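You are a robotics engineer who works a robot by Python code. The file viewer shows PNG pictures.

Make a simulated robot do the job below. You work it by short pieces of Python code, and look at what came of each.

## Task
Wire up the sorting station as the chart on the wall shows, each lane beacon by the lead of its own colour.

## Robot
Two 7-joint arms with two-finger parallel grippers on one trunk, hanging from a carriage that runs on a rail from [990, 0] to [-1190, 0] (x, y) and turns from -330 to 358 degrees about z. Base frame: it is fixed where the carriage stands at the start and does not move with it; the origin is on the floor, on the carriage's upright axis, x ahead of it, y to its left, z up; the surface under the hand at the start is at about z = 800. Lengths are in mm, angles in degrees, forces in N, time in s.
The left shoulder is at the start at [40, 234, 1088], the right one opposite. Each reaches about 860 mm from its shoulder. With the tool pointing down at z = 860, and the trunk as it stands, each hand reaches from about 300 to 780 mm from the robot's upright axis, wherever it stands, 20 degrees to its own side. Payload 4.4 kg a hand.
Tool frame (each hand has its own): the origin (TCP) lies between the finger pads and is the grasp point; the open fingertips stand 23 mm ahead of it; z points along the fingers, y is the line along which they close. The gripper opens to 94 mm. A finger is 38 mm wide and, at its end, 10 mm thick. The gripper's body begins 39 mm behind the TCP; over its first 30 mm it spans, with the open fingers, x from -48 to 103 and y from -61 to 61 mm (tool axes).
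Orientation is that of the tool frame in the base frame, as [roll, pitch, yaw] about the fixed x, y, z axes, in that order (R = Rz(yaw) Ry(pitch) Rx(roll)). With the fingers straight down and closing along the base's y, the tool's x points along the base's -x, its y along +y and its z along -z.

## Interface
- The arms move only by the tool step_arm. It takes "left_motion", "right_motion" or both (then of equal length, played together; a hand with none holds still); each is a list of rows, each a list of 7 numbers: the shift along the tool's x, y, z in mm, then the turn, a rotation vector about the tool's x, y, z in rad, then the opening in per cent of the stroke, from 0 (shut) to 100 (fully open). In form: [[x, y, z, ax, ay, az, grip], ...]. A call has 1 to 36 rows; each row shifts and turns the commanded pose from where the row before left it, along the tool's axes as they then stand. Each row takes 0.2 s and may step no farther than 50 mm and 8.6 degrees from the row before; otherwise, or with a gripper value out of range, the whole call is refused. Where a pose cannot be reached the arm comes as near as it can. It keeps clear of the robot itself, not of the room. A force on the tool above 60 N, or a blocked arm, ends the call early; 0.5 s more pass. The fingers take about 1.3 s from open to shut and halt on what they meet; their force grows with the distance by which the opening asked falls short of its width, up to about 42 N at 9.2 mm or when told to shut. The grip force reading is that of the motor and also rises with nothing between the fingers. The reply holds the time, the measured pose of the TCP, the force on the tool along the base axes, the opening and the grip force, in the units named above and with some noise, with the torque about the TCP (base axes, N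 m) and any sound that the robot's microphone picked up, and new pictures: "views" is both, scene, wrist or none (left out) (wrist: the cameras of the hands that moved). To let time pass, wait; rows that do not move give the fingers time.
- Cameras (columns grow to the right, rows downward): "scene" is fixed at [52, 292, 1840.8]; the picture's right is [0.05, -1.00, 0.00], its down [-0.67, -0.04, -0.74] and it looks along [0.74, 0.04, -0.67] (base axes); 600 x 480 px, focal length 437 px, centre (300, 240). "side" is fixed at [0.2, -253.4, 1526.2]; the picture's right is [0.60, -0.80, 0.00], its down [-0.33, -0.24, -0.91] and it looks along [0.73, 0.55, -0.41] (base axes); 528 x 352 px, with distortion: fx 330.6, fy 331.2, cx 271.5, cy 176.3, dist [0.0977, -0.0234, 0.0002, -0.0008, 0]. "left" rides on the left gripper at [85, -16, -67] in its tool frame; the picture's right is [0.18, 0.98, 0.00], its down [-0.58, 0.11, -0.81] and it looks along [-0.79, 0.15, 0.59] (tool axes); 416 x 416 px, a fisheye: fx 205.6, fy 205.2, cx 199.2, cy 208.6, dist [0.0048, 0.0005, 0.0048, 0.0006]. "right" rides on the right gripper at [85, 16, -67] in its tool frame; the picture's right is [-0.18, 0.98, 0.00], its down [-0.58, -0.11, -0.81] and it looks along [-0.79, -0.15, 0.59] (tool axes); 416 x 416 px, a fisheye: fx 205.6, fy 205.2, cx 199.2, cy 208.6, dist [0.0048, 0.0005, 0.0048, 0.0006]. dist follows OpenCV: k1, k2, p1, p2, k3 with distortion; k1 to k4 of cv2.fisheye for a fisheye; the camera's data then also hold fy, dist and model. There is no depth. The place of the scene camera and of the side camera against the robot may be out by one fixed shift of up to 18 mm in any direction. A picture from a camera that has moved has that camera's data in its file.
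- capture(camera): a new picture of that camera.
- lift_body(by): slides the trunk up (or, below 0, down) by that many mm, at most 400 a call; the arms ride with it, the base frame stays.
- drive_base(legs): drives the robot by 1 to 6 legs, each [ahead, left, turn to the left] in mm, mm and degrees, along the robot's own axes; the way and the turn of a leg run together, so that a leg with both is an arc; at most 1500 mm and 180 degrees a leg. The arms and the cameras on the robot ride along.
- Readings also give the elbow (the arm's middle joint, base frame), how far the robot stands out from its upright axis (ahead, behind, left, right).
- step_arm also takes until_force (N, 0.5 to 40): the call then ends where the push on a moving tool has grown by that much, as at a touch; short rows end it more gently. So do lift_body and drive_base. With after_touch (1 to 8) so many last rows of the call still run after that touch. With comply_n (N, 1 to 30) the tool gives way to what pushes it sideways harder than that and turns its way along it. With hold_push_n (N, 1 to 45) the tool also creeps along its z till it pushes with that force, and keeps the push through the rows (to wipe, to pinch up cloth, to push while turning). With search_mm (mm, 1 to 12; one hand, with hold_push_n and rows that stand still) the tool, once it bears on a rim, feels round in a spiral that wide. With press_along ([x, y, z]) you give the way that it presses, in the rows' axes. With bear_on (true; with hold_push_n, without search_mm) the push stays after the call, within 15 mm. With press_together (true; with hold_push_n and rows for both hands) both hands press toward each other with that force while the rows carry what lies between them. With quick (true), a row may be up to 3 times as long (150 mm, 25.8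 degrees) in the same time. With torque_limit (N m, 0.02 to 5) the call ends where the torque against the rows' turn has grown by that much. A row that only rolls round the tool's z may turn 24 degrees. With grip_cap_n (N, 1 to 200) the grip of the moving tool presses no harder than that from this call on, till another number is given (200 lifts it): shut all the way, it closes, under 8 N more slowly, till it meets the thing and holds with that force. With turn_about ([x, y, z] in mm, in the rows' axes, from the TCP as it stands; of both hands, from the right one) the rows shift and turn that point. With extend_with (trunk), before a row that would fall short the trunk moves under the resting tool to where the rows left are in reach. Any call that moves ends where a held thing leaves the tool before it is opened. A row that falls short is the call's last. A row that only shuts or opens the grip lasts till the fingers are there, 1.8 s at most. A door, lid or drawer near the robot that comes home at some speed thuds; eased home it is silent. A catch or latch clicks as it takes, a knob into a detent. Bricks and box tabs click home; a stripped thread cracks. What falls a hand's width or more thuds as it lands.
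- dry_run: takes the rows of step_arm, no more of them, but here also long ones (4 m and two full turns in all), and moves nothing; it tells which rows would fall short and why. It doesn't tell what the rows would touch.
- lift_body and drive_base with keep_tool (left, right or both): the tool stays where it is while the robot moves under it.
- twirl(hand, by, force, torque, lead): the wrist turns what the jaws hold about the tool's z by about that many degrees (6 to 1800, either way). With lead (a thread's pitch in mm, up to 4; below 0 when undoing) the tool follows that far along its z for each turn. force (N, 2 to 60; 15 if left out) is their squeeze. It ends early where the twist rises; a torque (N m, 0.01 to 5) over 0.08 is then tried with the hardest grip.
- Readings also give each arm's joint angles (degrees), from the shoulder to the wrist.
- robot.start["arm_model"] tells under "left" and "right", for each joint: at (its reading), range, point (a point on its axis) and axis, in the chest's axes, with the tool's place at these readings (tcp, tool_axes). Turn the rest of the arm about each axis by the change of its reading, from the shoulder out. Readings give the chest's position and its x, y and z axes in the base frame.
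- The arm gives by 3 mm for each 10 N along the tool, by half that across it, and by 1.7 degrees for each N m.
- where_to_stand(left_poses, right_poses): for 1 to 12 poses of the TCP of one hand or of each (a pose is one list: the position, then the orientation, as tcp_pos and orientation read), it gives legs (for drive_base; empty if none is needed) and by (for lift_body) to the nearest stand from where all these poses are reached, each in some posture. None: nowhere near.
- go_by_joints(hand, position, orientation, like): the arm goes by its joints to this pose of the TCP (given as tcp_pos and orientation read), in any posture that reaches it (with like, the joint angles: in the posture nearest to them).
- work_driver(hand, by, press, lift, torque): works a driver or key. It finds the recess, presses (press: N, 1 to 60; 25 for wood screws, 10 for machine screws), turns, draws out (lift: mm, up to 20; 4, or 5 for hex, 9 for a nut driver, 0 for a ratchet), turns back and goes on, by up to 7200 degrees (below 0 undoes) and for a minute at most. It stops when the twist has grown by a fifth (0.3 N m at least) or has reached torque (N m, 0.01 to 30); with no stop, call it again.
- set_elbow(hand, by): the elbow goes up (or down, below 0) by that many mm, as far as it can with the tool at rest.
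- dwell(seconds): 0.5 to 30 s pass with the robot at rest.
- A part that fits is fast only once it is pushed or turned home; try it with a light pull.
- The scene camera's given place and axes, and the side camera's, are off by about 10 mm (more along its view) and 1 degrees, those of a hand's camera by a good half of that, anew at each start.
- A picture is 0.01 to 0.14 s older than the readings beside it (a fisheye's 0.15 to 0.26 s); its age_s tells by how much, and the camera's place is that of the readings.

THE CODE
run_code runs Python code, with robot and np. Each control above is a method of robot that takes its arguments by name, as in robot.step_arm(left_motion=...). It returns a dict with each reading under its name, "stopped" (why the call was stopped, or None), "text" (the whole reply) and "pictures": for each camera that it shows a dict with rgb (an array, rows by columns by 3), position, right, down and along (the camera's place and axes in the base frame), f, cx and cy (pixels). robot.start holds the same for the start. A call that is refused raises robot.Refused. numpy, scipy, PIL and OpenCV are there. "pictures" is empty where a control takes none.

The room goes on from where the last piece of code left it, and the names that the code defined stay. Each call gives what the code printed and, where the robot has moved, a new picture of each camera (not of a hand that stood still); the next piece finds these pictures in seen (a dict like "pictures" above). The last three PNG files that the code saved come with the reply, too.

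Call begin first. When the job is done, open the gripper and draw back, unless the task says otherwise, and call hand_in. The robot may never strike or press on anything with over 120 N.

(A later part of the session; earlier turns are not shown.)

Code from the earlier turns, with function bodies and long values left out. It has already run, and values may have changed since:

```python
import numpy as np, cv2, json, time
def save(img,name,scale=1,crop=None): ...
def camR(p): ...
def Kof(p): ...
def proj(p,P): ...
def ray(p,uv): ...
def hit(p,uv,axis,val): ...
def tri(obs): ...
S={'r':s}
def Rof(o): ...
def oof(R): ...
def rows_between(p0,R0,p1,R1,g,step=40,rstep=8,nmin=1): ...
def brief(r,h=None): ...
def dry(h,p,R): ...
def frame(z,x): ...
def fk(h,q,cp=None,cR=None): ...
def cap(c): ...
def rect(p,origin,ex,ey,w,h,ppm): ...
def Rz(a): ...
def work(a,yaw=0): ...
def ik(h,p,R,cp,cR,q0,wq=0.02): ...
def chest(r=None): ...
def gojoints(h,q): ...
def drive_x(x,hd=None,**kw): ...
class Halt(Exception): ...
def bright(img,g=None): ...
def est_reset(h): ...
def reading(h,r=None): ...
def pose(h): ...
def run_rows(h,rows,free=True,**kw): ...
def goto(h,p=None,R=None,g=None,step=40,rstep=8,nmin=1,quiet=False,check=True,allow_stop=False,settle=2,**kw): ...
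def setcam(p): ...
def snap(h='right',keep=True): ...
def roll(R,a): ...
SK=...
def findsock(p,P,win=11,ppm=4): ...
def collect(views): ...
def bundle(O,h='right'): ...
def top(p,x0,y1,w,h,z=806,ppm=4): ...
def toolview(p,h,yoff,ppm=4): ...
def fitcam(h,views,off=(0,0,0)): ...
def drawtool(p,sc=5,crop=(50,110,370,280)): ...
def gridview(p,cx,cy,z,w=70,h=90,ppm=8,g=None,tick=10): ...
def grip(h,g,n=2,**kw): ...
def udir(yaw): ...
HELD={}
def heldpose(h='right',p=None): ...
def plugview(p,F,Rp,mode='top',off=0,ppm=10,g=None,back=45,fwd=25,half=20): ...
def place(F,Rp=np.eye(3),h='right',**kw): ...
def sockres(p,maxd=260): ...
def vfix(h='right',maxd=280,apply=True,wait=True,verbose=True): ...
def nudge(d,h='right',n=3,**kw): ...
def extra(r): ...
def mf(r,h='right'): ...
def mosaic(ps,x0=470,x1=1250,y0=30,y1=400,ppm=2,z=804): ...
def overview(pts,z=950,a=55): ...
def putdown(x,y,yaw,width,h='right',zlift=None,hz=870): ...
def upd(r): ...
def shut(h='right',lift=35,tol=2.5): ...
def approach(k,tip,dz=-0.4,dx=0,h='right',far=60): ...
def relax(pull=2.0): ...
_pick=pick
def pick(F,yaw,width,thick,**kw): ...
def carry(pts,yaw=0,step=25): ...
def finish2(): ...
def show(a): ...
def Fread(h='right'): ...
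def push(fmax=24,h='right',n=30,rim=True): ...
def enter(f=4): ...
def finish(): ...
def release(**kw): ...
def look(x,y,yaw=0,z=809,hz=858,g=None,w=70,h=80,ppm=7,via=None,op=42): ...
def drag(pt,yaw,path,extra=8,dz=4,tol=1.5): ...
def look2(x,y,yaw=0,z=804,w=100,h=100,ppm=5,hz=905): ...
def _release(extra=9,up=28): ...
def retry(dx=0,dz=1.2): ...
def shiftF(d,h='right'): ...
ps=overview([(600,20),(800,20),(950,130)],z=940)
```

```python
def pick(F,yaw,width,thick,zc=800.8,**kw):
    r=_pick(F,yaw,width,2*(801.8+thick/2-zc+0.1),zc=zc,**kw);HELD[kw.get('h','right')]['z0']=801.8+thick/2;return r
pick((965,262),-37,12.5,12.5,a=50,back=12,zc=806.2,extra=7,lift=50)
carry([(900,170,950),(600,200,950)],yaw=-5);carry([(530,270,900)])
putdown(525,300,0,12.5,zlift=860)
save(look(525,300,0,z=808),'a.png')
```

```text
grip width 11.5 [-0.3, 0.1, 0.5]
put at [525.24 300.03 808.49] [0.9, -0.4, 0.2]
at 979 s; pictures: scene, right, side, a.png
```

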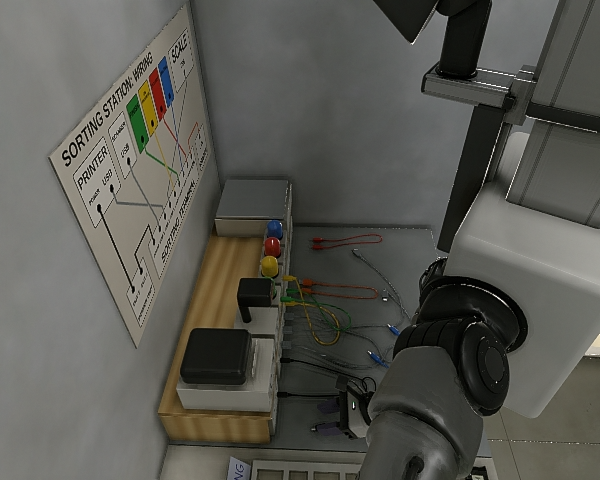

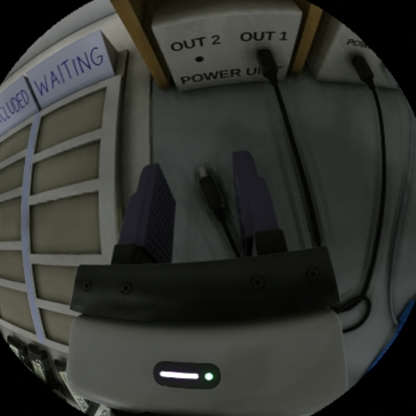

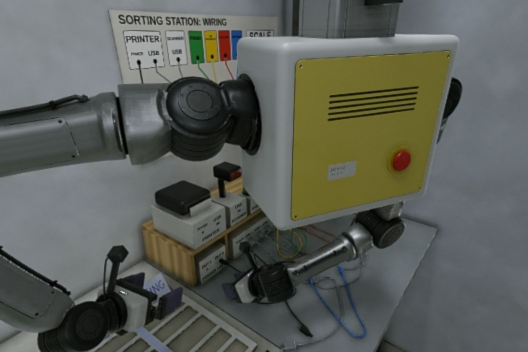

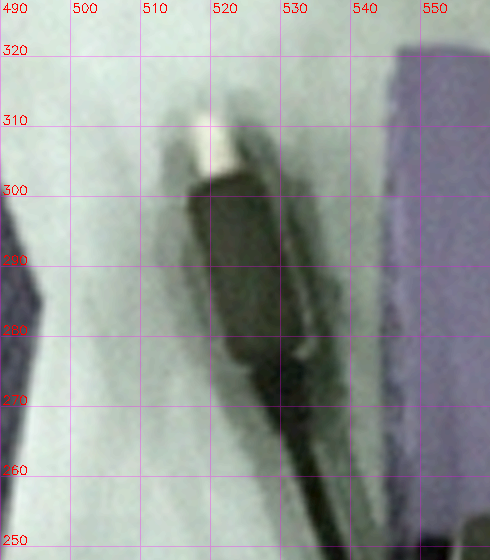

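```python
pick((522.8,301.6),14,12.5,12.5,back=20.5,lift=35)
a=approach('OUT2',10,dz=0.7)
b=finish()
if b is not None:
    goto('right',[540,200,935],quiet=True,until_force=4)
    ps=overview([(560,100),(560,-60),(750,0)],z=935)
    save(mosaic(ps,x0=420,x1=900,y0=-90,y1=400,ppm=2),'b.png')
save(np.hstack([a,show(b)]),'a.png')
```

```text
grip width 11.8 [0.0, -0.4, 0.3]
vfix ['OUT2'] [-0.91  0.26  0.21  0.01  0.01  0.03] rms 0.51
vfix: no sockets
pre [  0.03 -12.99   0.12] w 11.8
entered 3.2 [-0.01 -1.44  0.46]
  heard: snap t 1001.9
6.8(1,-3,1) 6.5(1,-5,2) 5.6(1,-5,-0) 5.8(0,-6,0) 5.8(0,-9,2) 5.4(0,-10,1) 5.2(0,-12,2) 0.9(-0,-9,0) 0.4(2,-11,1) 0.4(1,-13,2)
pull [-0.8   2.16 -7.69] [533.2, 366.7, 863.8] steps 2
held True F-T [ 1.19 -0.4  -0.78] [-0.07  0.17 -4.32]
at 1027 s; pictures: scene, right, side, b.png, a.png
```

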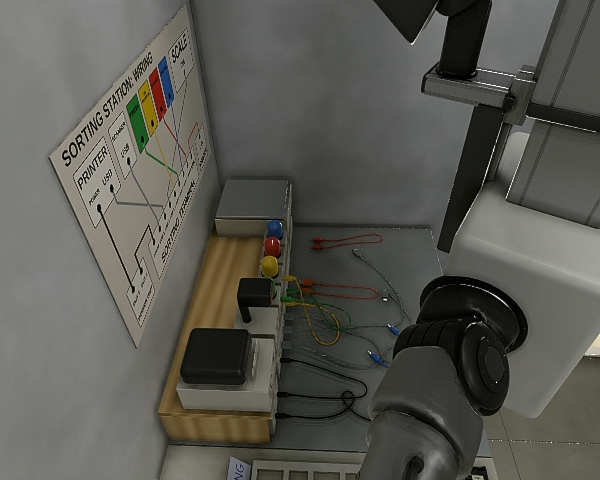

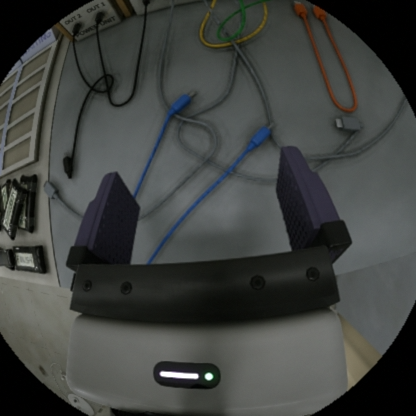

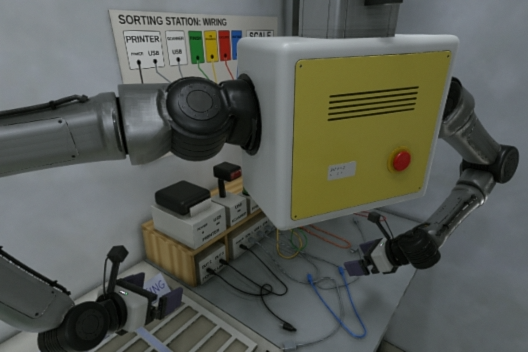

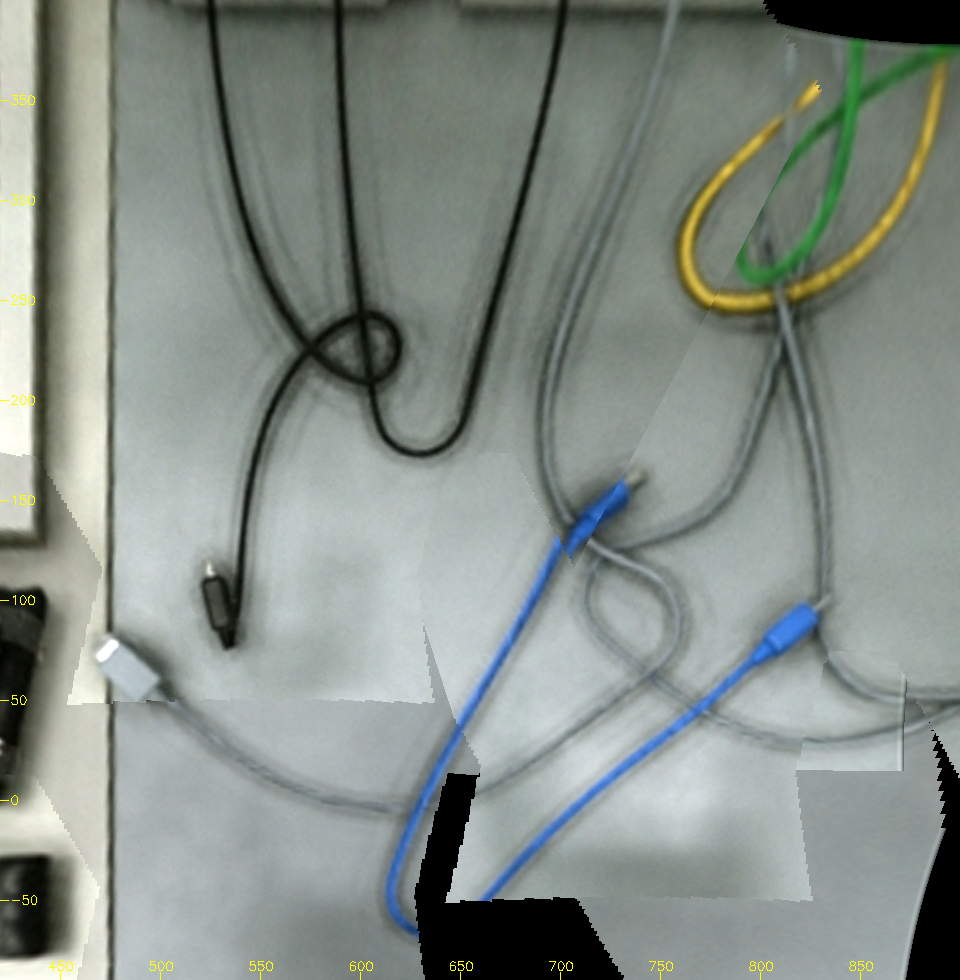

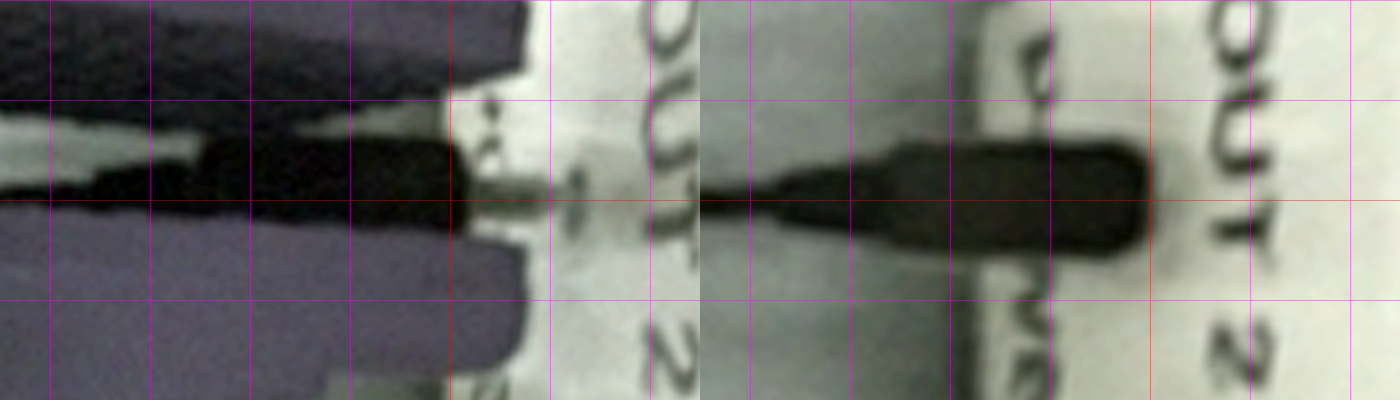

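```python
save(look2(538,125,0,z=805,w=90,h=110,ppm=6,hz=880),'a.png')
```

```text
at 1030 s; pictures: scene, right, side, a.png
```

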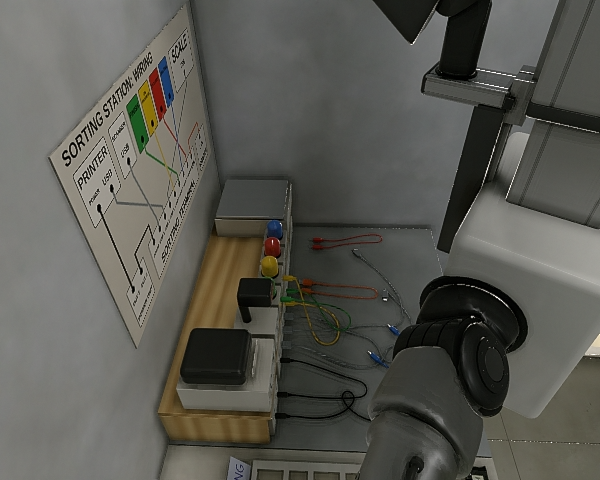

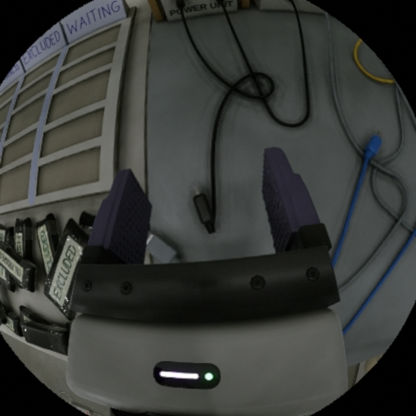

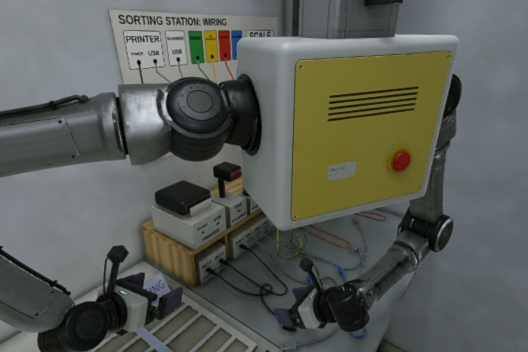

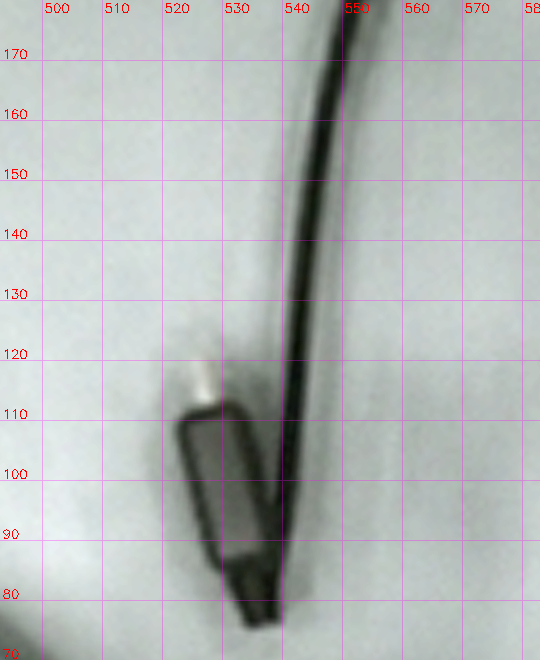

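```python
def drag(pt,yaw,path,extra=8,dz=4,tol=1.5,a=60):
    _pick(pt,yaw,3.6,6,back=0,extra=extra,lift=dz,tol=tol,a=a)
    z=heldpose()[0][2]
    for x,y,yw in path:
        r=place([x,y,z],Rz(yw),step=12,quiet=True,until_force=3)
    place([x,y,z-dz+0.5],Rz(yw),quiet=True)
    grip('right',14,3);p,R=pose('right');goto('right',[p[0],p[1],880],step=12,quiet=True)
drag((544.7,146),-8,[(585,125,-35),(606,85,-50),(605,60,-55)],a=50,dz=8)
save(look2(555,95,10,z=807,w=130,h=130,ppm=5,hz=885),'a.png')
```

```text
grip width 1.8 [-0.3, -0.1, 1.2]
at 1051 s; pictures: scene, right, side, a.png
```

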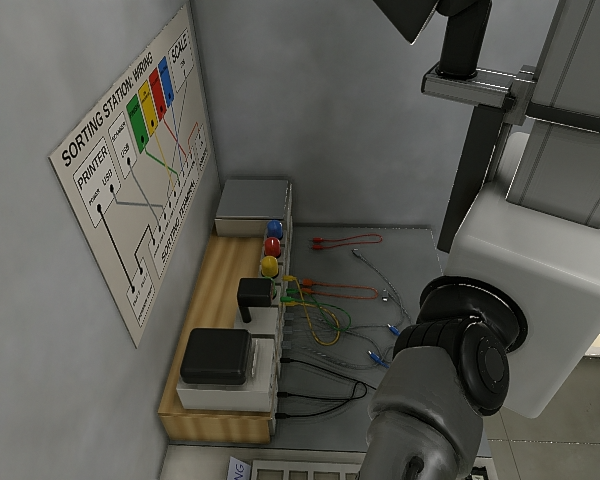

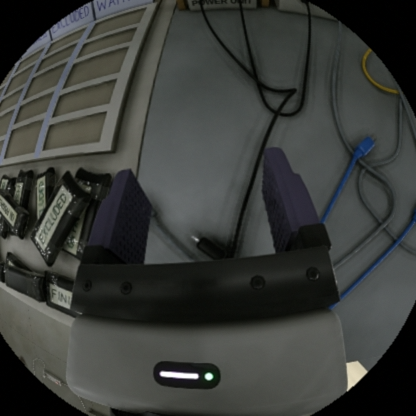

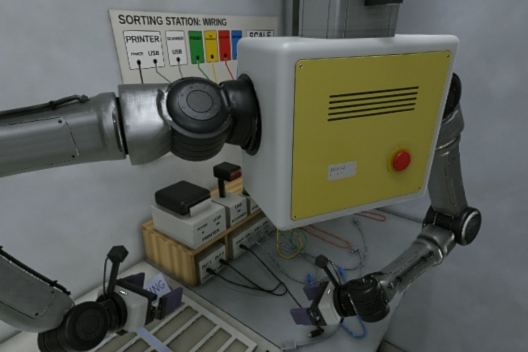

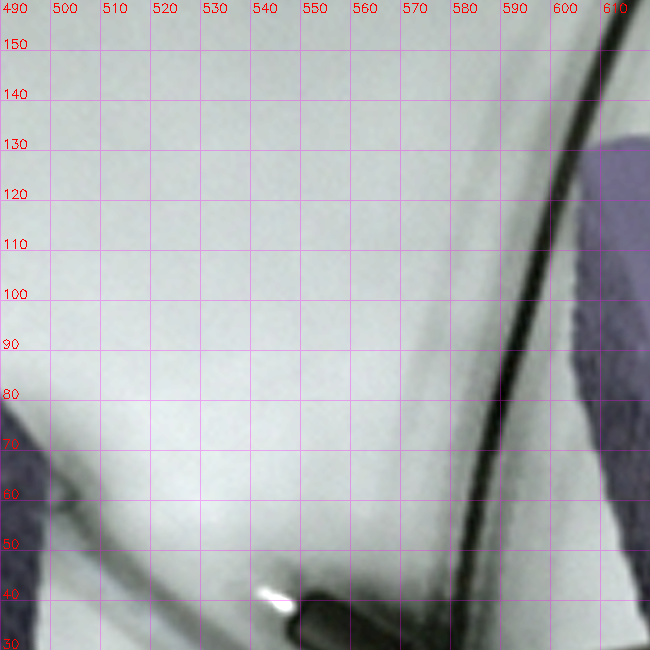

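```python
save(look2(562,32,62,z=807,w=100,h=100,ppm=7,hz=875),'a.png')
```

```text
at 1054 s; pictures: scene, right, side, a.png
```

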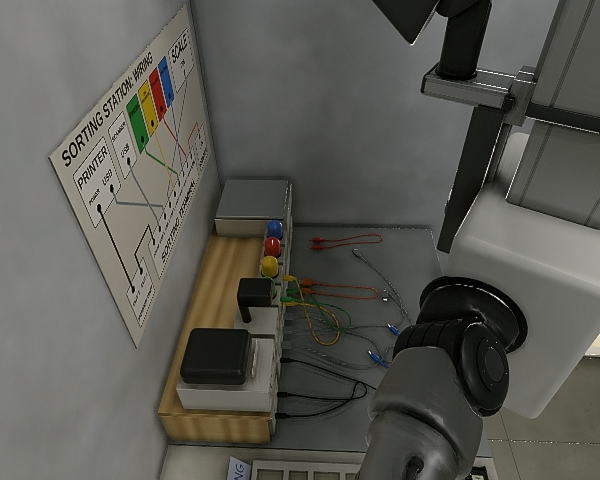

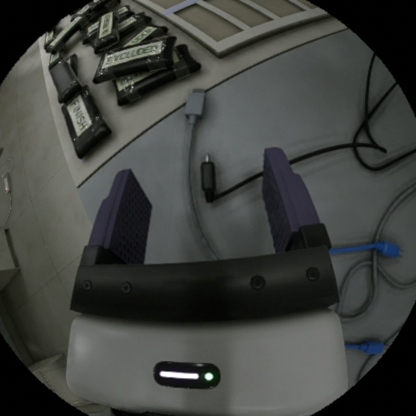

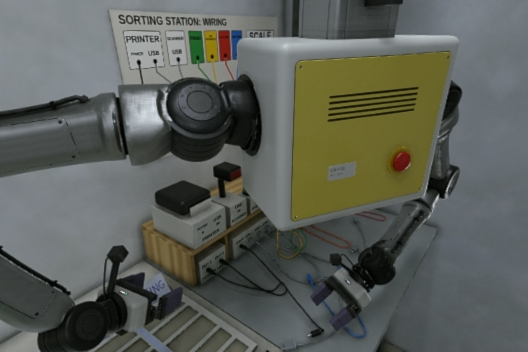

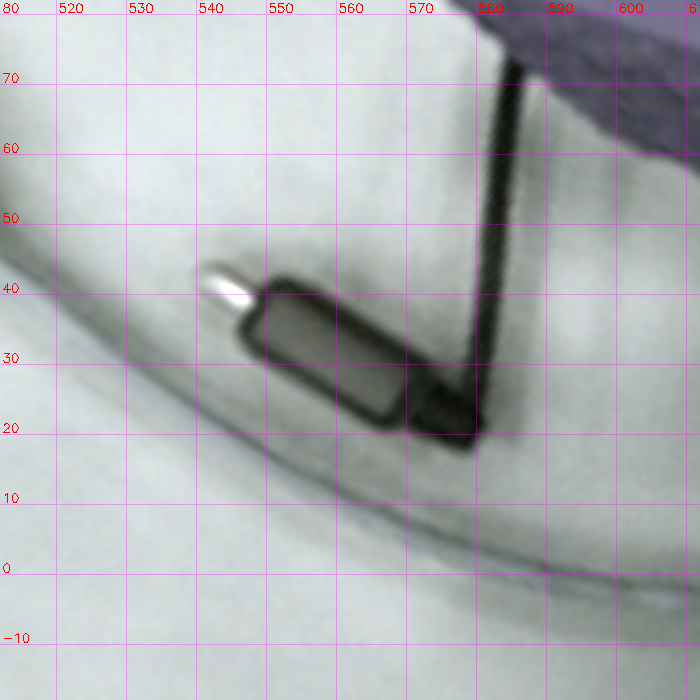

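```python
pick((549.3,37.6),59,12.5,12.5,a=48,back=8,zc=806.2,extra=7,lift=40)
carry([(540,90,960)],yaw=40);carry([(520,200,980)],yaw=10);carry([(510,150,860),(508,170,825),(505,235,822)],yaw=5)
p=vfix(verbose=False);save(bright(p['rgb']),'a.png',1.6)
```

```text
grip width 11.6 [-0.2, -0.3, 0.6]
at 1083 s; pictures: scene, right, side, a.png
```

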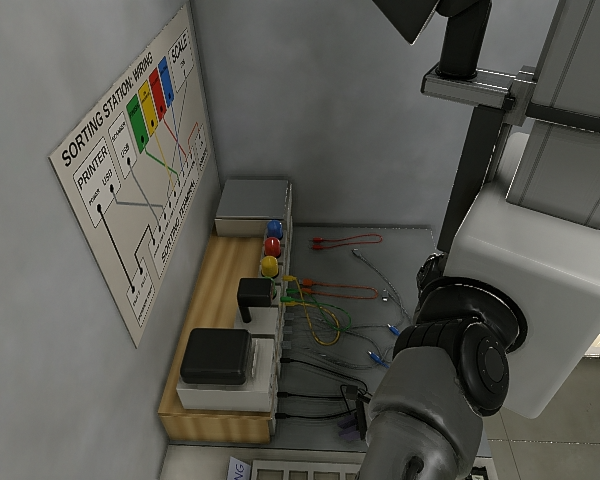

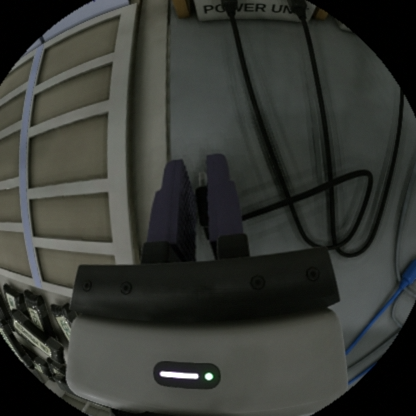

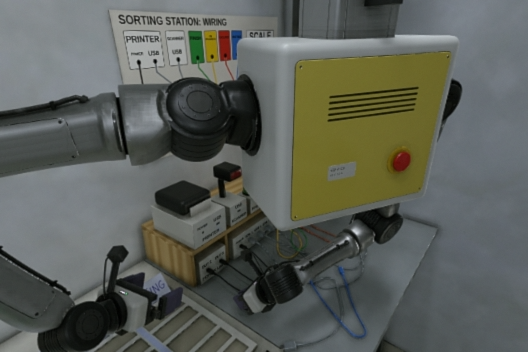

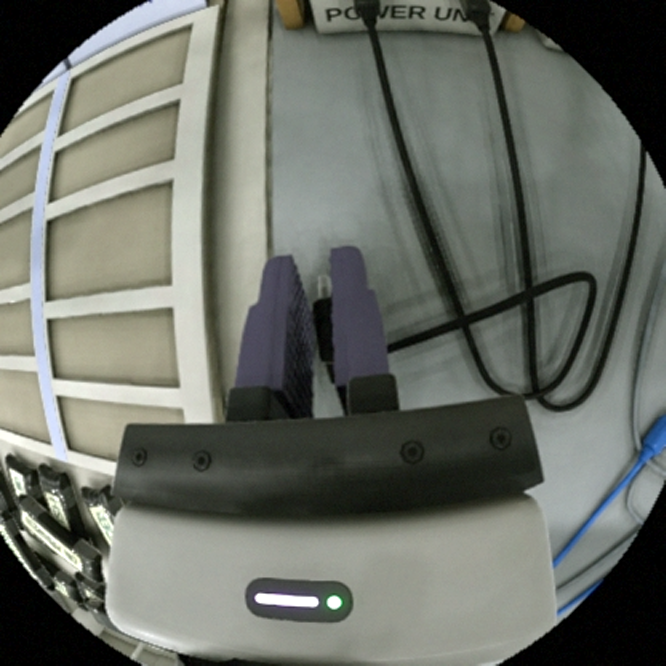

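```python
carry([(497,205,822)],yaw=40)
putdown(490,185,85,12.5)
save(look2(505,186,85,z=808,w=90,h=80,ppm=7,hz=872),'a.png')
```

```text
put at [489.97 184.88 808.12] [-0.2, -0.6, 0.6]
at 1094 s; pictures: scene, right, side, a.png
```

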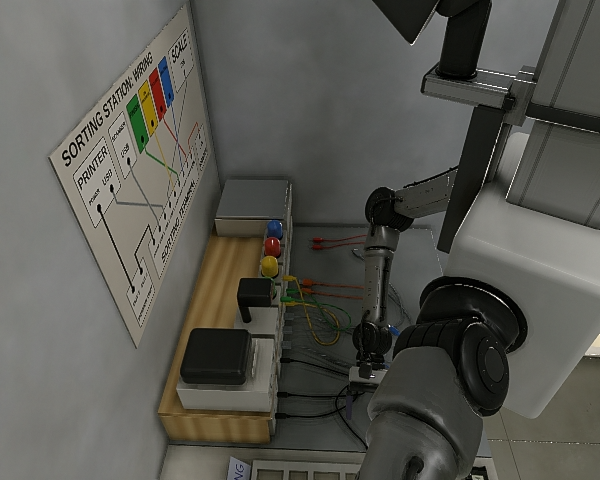

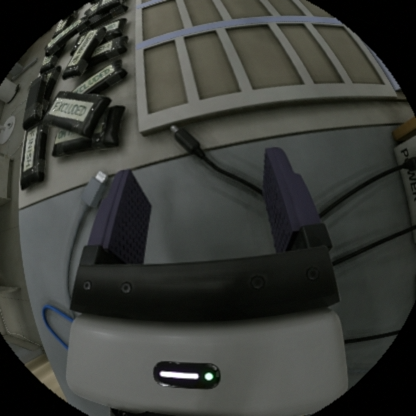

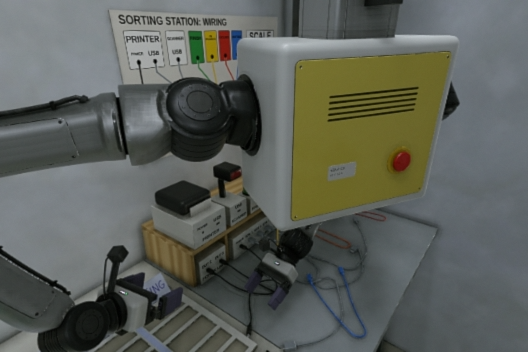

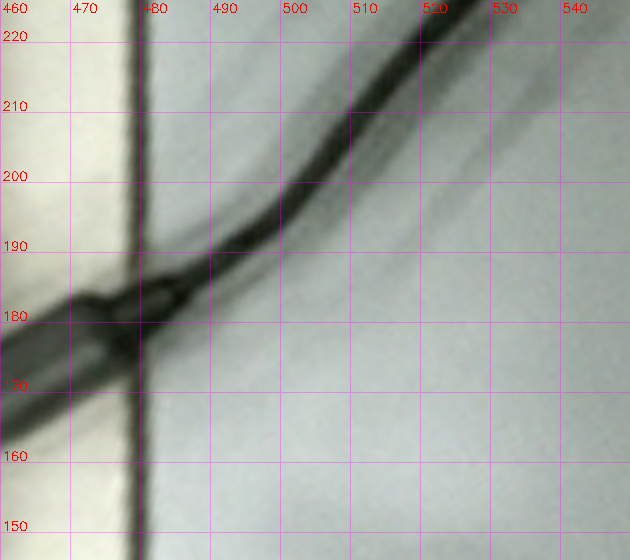

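```python
save(look2(460,172,112,z=807,w=90,h=80,ppm=8,hz=868),'a.png');brief(S['r'],'right')
```

```text
r p [491.7, 185.5, 868.9] o [-179.7, -59.9, -158.0] F [-0.6, 0.2, 0.7] w 75.6 gf 0.0 el [847.6, 214.9, 1180.2] q [60, -5, -140, 86, -10, 21, -130]
at 1096 s; pictures: scene, right, side, a.png
```

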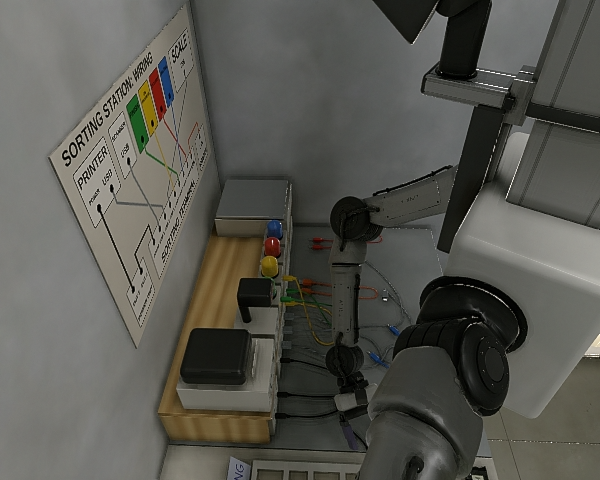

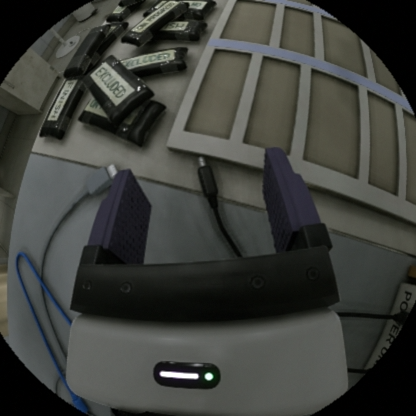

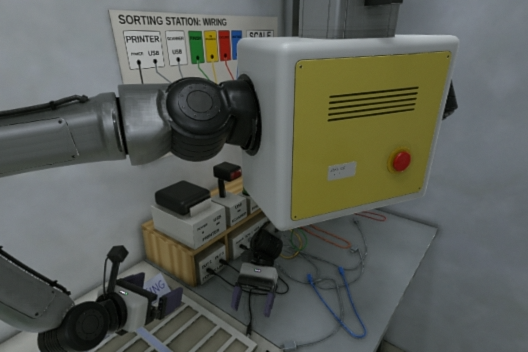

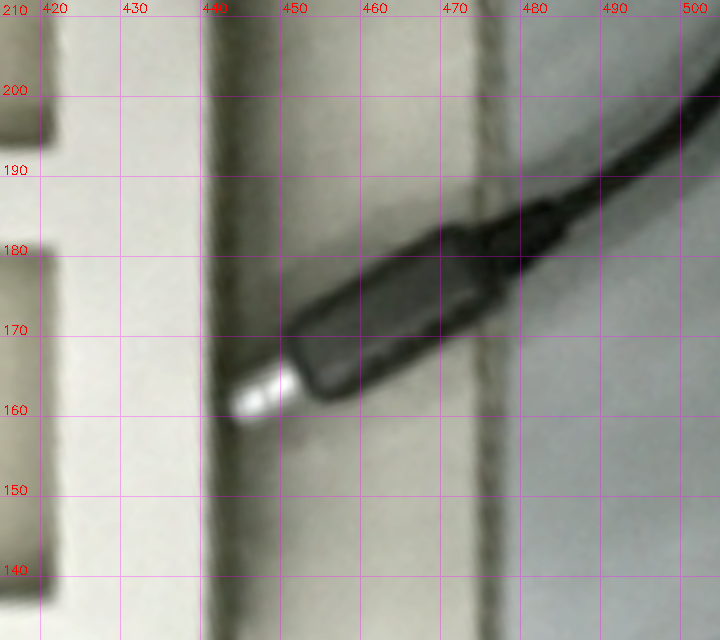

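```python
ims=[];PV=[]
for dy,yw in[(-55,100),(50,110)]:
    goto('right',[497,180+dy,870],work(60,yw),g=100,quiet=True);p=vfix(verbose=False);PV.append(p);ims.append(gridview(p,462,172,808,50,50,12));print(p['position'])
save(np.hstack(ims),'a.png')
```

```text
[506.74 142.4  980.8 ]
[503.84 249.21 980.33]
at 1100 s; pictures: scene, right, side, a.png
```

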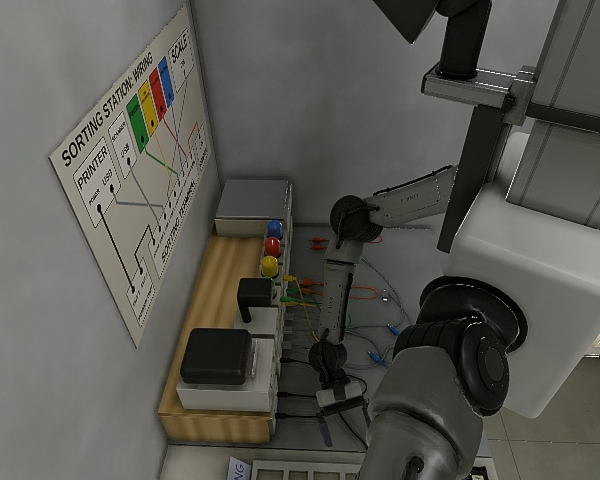

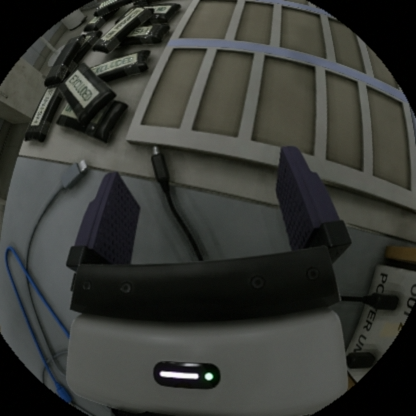

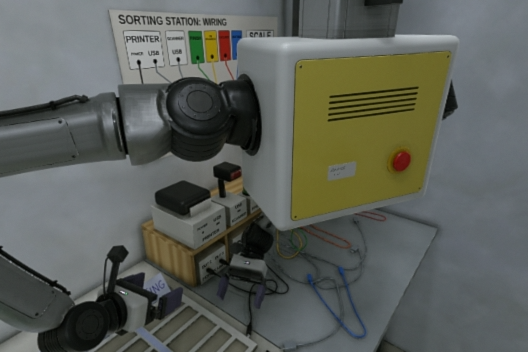

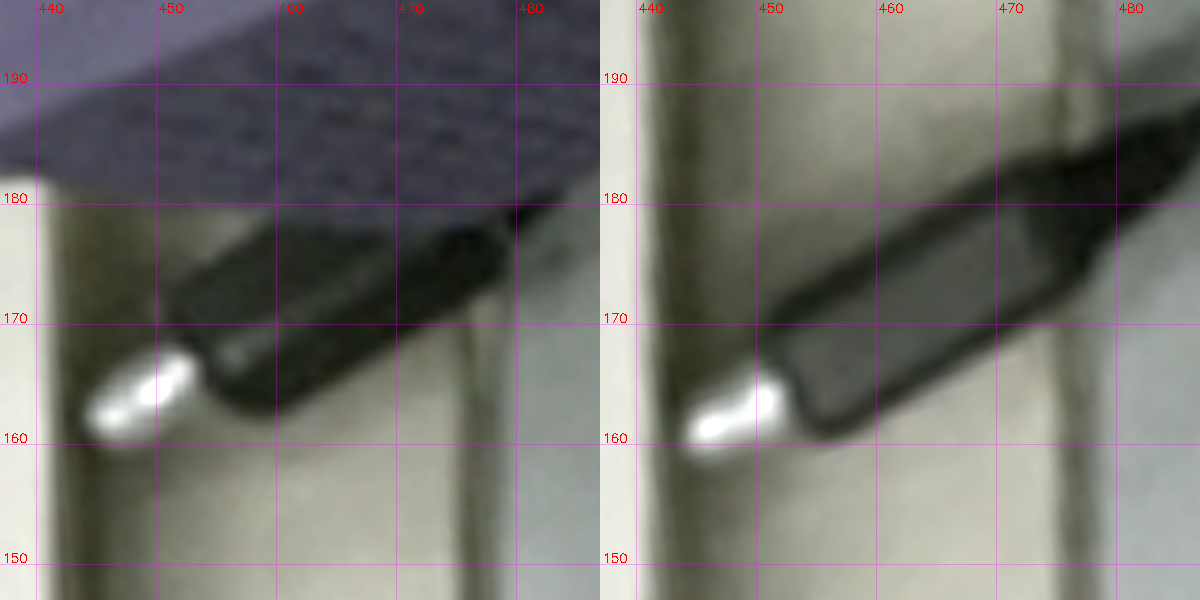

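```python
goto('right',[481,182,870],work(60,119.5),g=24)
pick((453.8,166.3),119.5,12.5,12.5,back=20.5,lift=60)
carry([(490,170,930)],yaw=90);carry([(520,210,960)],yaw=45);carry([(529,270,978)],yaw=0)
a=approach('PPOW',10,dz=0.5)
save(a,'a.png');brief(S['r'],'right')
```

```text
r p [481.3, 180.7, 868.0] o [-179.9, -59.7, -150.6] F [0.3, -0.8, 0.5] w 22.3 gf 0.0 el [833.1, 219.0, 1178.8] q [60, -7, -139, 83, -20, 27, -124]
grip width 11.7 [-0.3, -0.5, -0.1]
vfix ['PPOW', 'PUSB', 'SUSB'] [-0.09  0.64 -0.06  0.01 -0.02  0.09] rms 0.37
vfix ['PUSB', 'SUSB'] [-0.42 -0.05 -0.12 -0.01  0.01  0.  ] rms 0.21
pre [  0.58 -13.36  -0.51] w 11.7
r p [530.5, 354.7, 999.4] o [-179.4, -60.3, 89.0] F [0.1, -0.2, -0.3] w 11.7 gf 42.0 el [843.3, 124.1, 1092.5] q [39, 3, -102, 105, -22, -81, -98]
at 1123 s; pictures: scene, right, side, a.png
```

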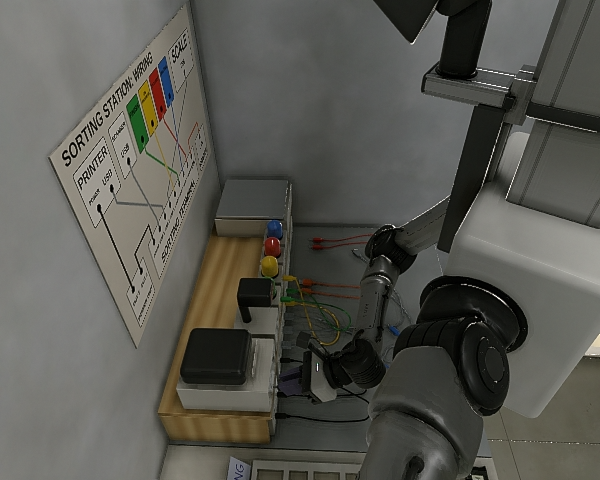

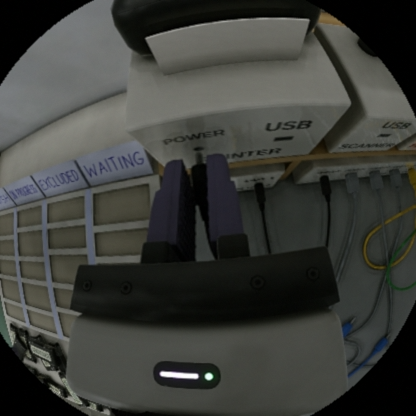

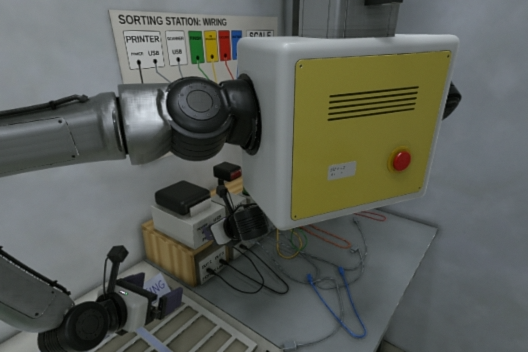

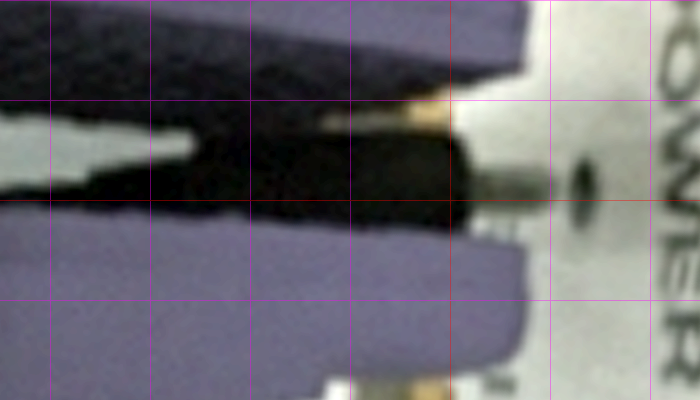

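```python
b=finish()
if b is not None:
    goto('right',[540,200,1020],quiet=True,until_force=4)
    goto('right',[620,140,950],quiet=True);goto('right',[985,180,940],quiet=True)
    goto('right',[975,325,900],quiet=True)
    save(look2(972,345,0,z=815,w=80,h=70,ppm=8,hz=868),'b.png')
save(show(b),'a.png')
```

```text
entered 3.9 [ 0.21 -0.84 -0.25]
  heard: snap t 1132.5
6.1(1,-2,0) 5.9(1,-5,-1) 5.2(1,-6,-1) 4.7(1,-8,-0) 4.9(-0,-10,-0) 2.9(1,-12,0) 0.5(-0,-9,-1) 0.4(1,-10,-1) 0.3(1,-13,1)
pull [-0.37  2.32 -4.09] [530.9, 366.7, 998.3] steps 3
held True F-T [ 0.52 -0.43 -1.58] [-0.05  0.11 -3.99]
at 1159 s; pictures: scene, right, side, b.png, a.png
```

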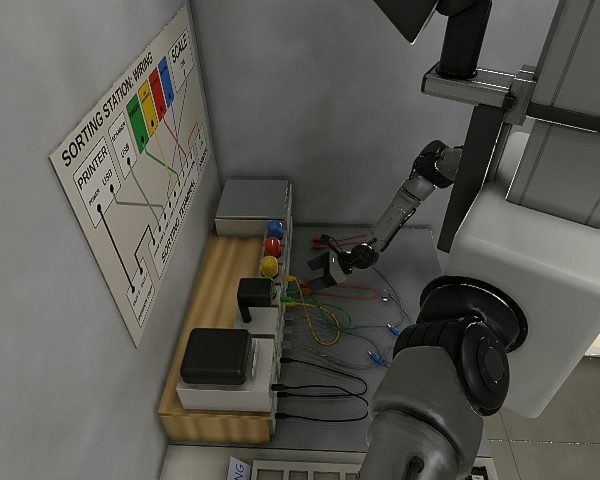

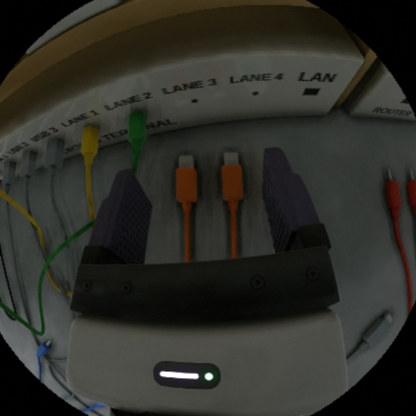

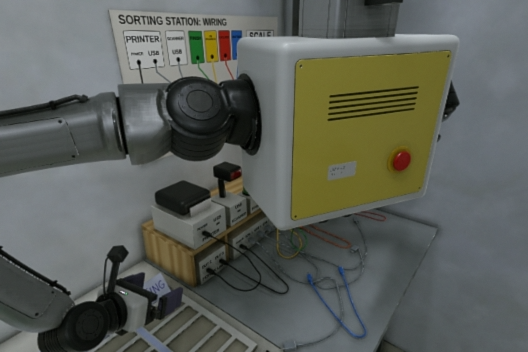

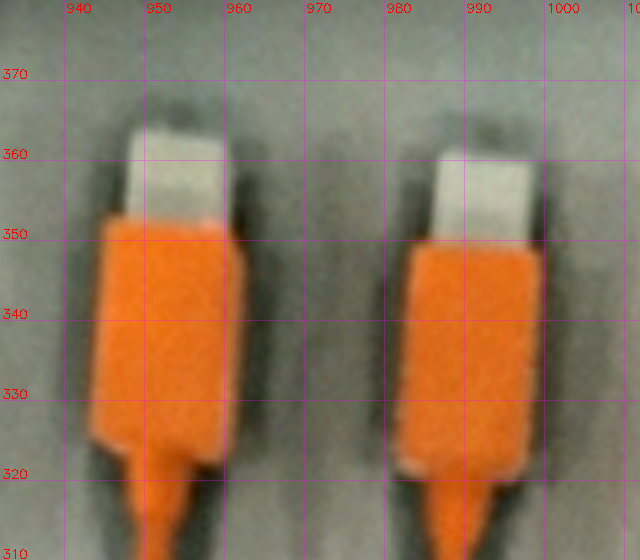

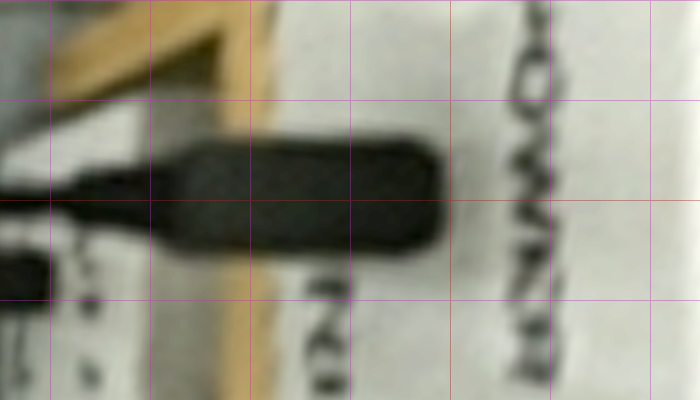

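```python
ims=[];PV=[]
for P,yw,a in[((945,310,880),-20,60),((1050,310,870),20,60)]:
    goto('right',P,work(a,yw),g=100,quiet=True);p=vfix(verbose=False);PV.append(p);ims.append(gridview(p,991,340,809,44,56,11));print(p['position'])
goto('right',[1085,300,880],work(80,0),quiet=True);p=vfix(verbose=False)
c=np.hstack([bright(rect(p,SK[k]+[-15,0,12],[1,0,0],[0,0,-1],30,24,14)) for k in('TLAN','RLAN')])
print(sockres(p))
save(np.hstack(ims),'a.png');save(c,'b.png')
```

```text
[955.4  291.93 990.28]
[1067.82  302.39  980.46]
{'L3': [0.0, 0.1], 'L4': [-0.1, 0.0], 'TLAN': [-0.1, -0.0], 'RLAN': [0.1, -0.1]}
at 1165 s; pictures: scene, right, side, a.png, b.png
```

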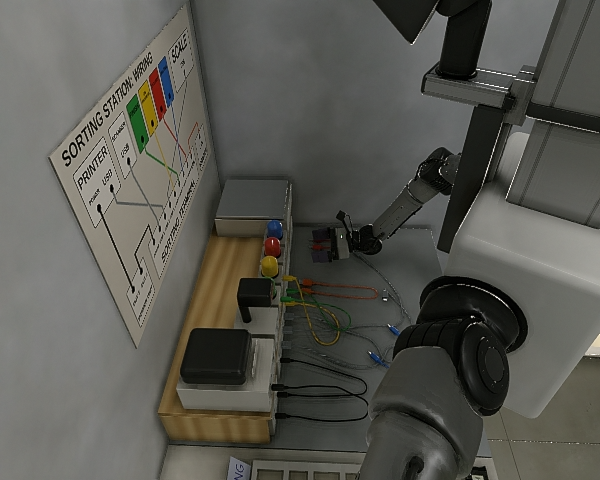

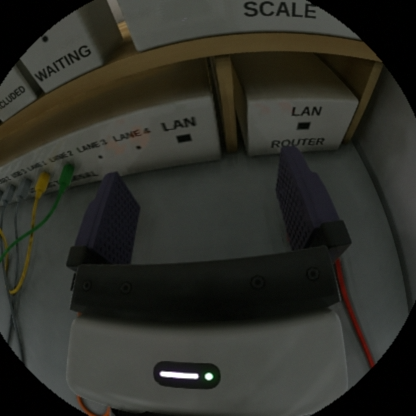

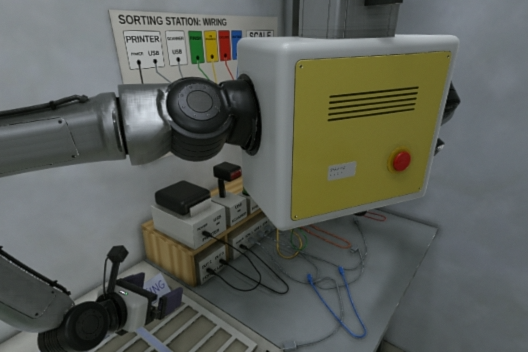

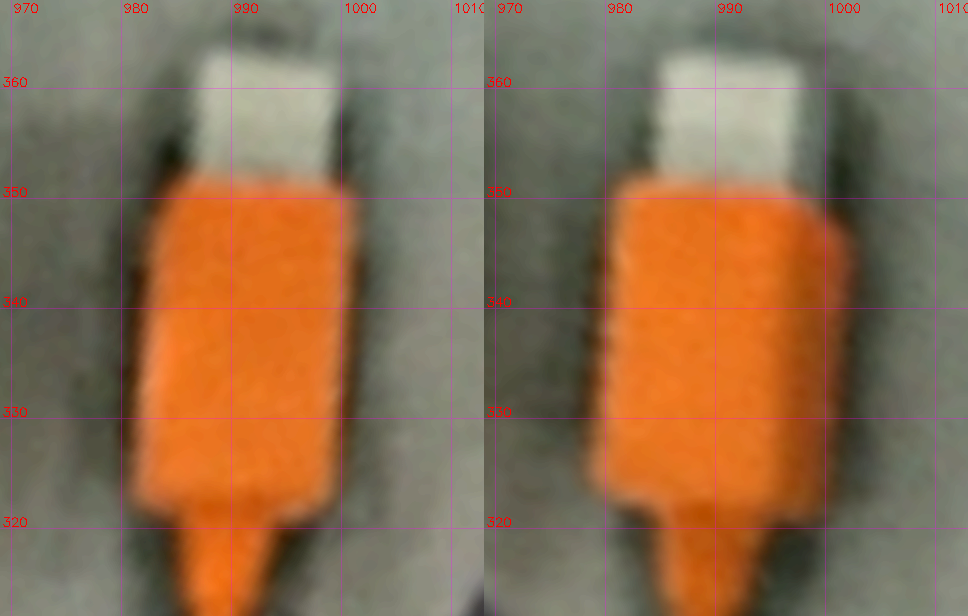

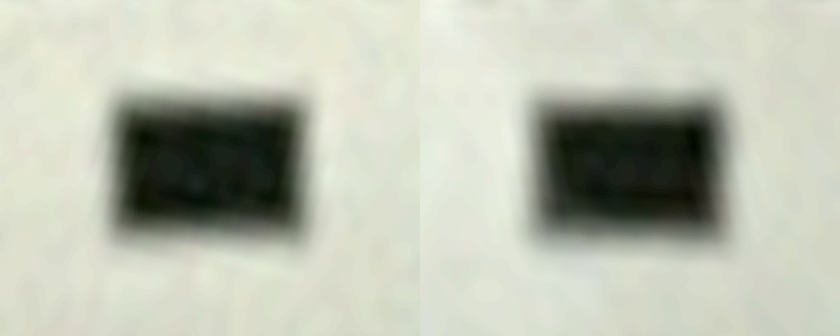

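```python
goto('right',[1000,300,885],work(60),g=28,quiet=True)
goto('right',[990,318,865],work(60,-3.6),quiet=True);vfix(verbose=False)
pick((991.3,349.3),-3.6,16,14,back=20.5,lift=40)
a=approach('TLAN',12,dz=0.3)
save(a,'a.png')
```

```text
grip width 14.9 [0.7, 0.1, -0.3]
vfix ['L3', 'L4', 'TLAN', 'RLAN'] [ 0.07  0.51  0.09  0.01 -0.   -0.09] rms 0.37
vfix ['L3', 'L4', 'RLAN'] [-0.35 -0.4   0.06 -0.    0.03 -0.07] rms 0.32
pre [  0.29 -15.29  -0.15] w 14.9
at 1181 s; pictures: scene, right, side, a.png
```

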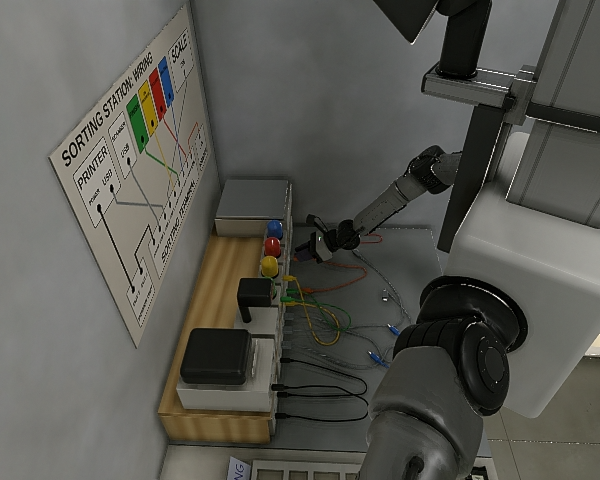

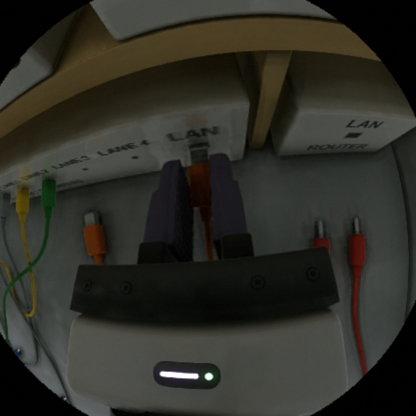

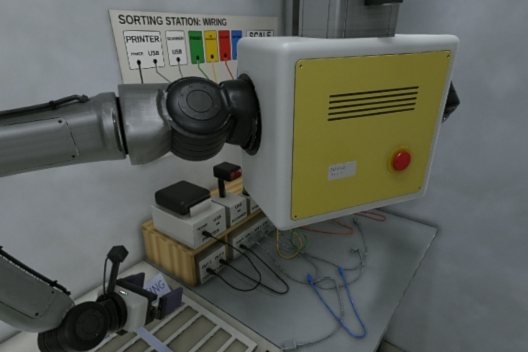

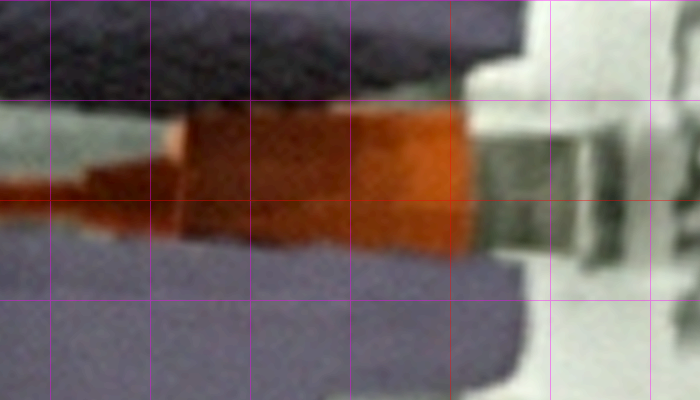

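```python
b=finish()
if b is not None:
    goto('right',[1000,300,915],quiet=True,until_force=4)
    save(look(953,352,0,z=815,op=36,hz=862),'b.png')
save(show(b),'a.png')
```

```text
entered 3.1 [ 0.19 -0.34  0.24]
  heard: snap t 1193.5
8.7(-1,-3,4) 7.9(-1,-4,3) 5.9(-1,-3,2) 5.7(-1,-5,3) 5.4(-1,-7,4) 5.2(-1,-7,3) 4.3(-2,-10,4) 3.5(-2,-11,5) 3.3(-1,-12,6) -0.7(-1,-9,1) -0.8(-1,-10,2) -0.8(-1,-13,4)
pull [ 1.94  2.26 -6.41] [1067.6, 368.0, 864.0] steps 4
held True F-T [ 0.44 -0.06  0.16] [ 1.66  0.72 -6.18]
at 1215 s; pictures: scene, right, side, b.png, a.png
```

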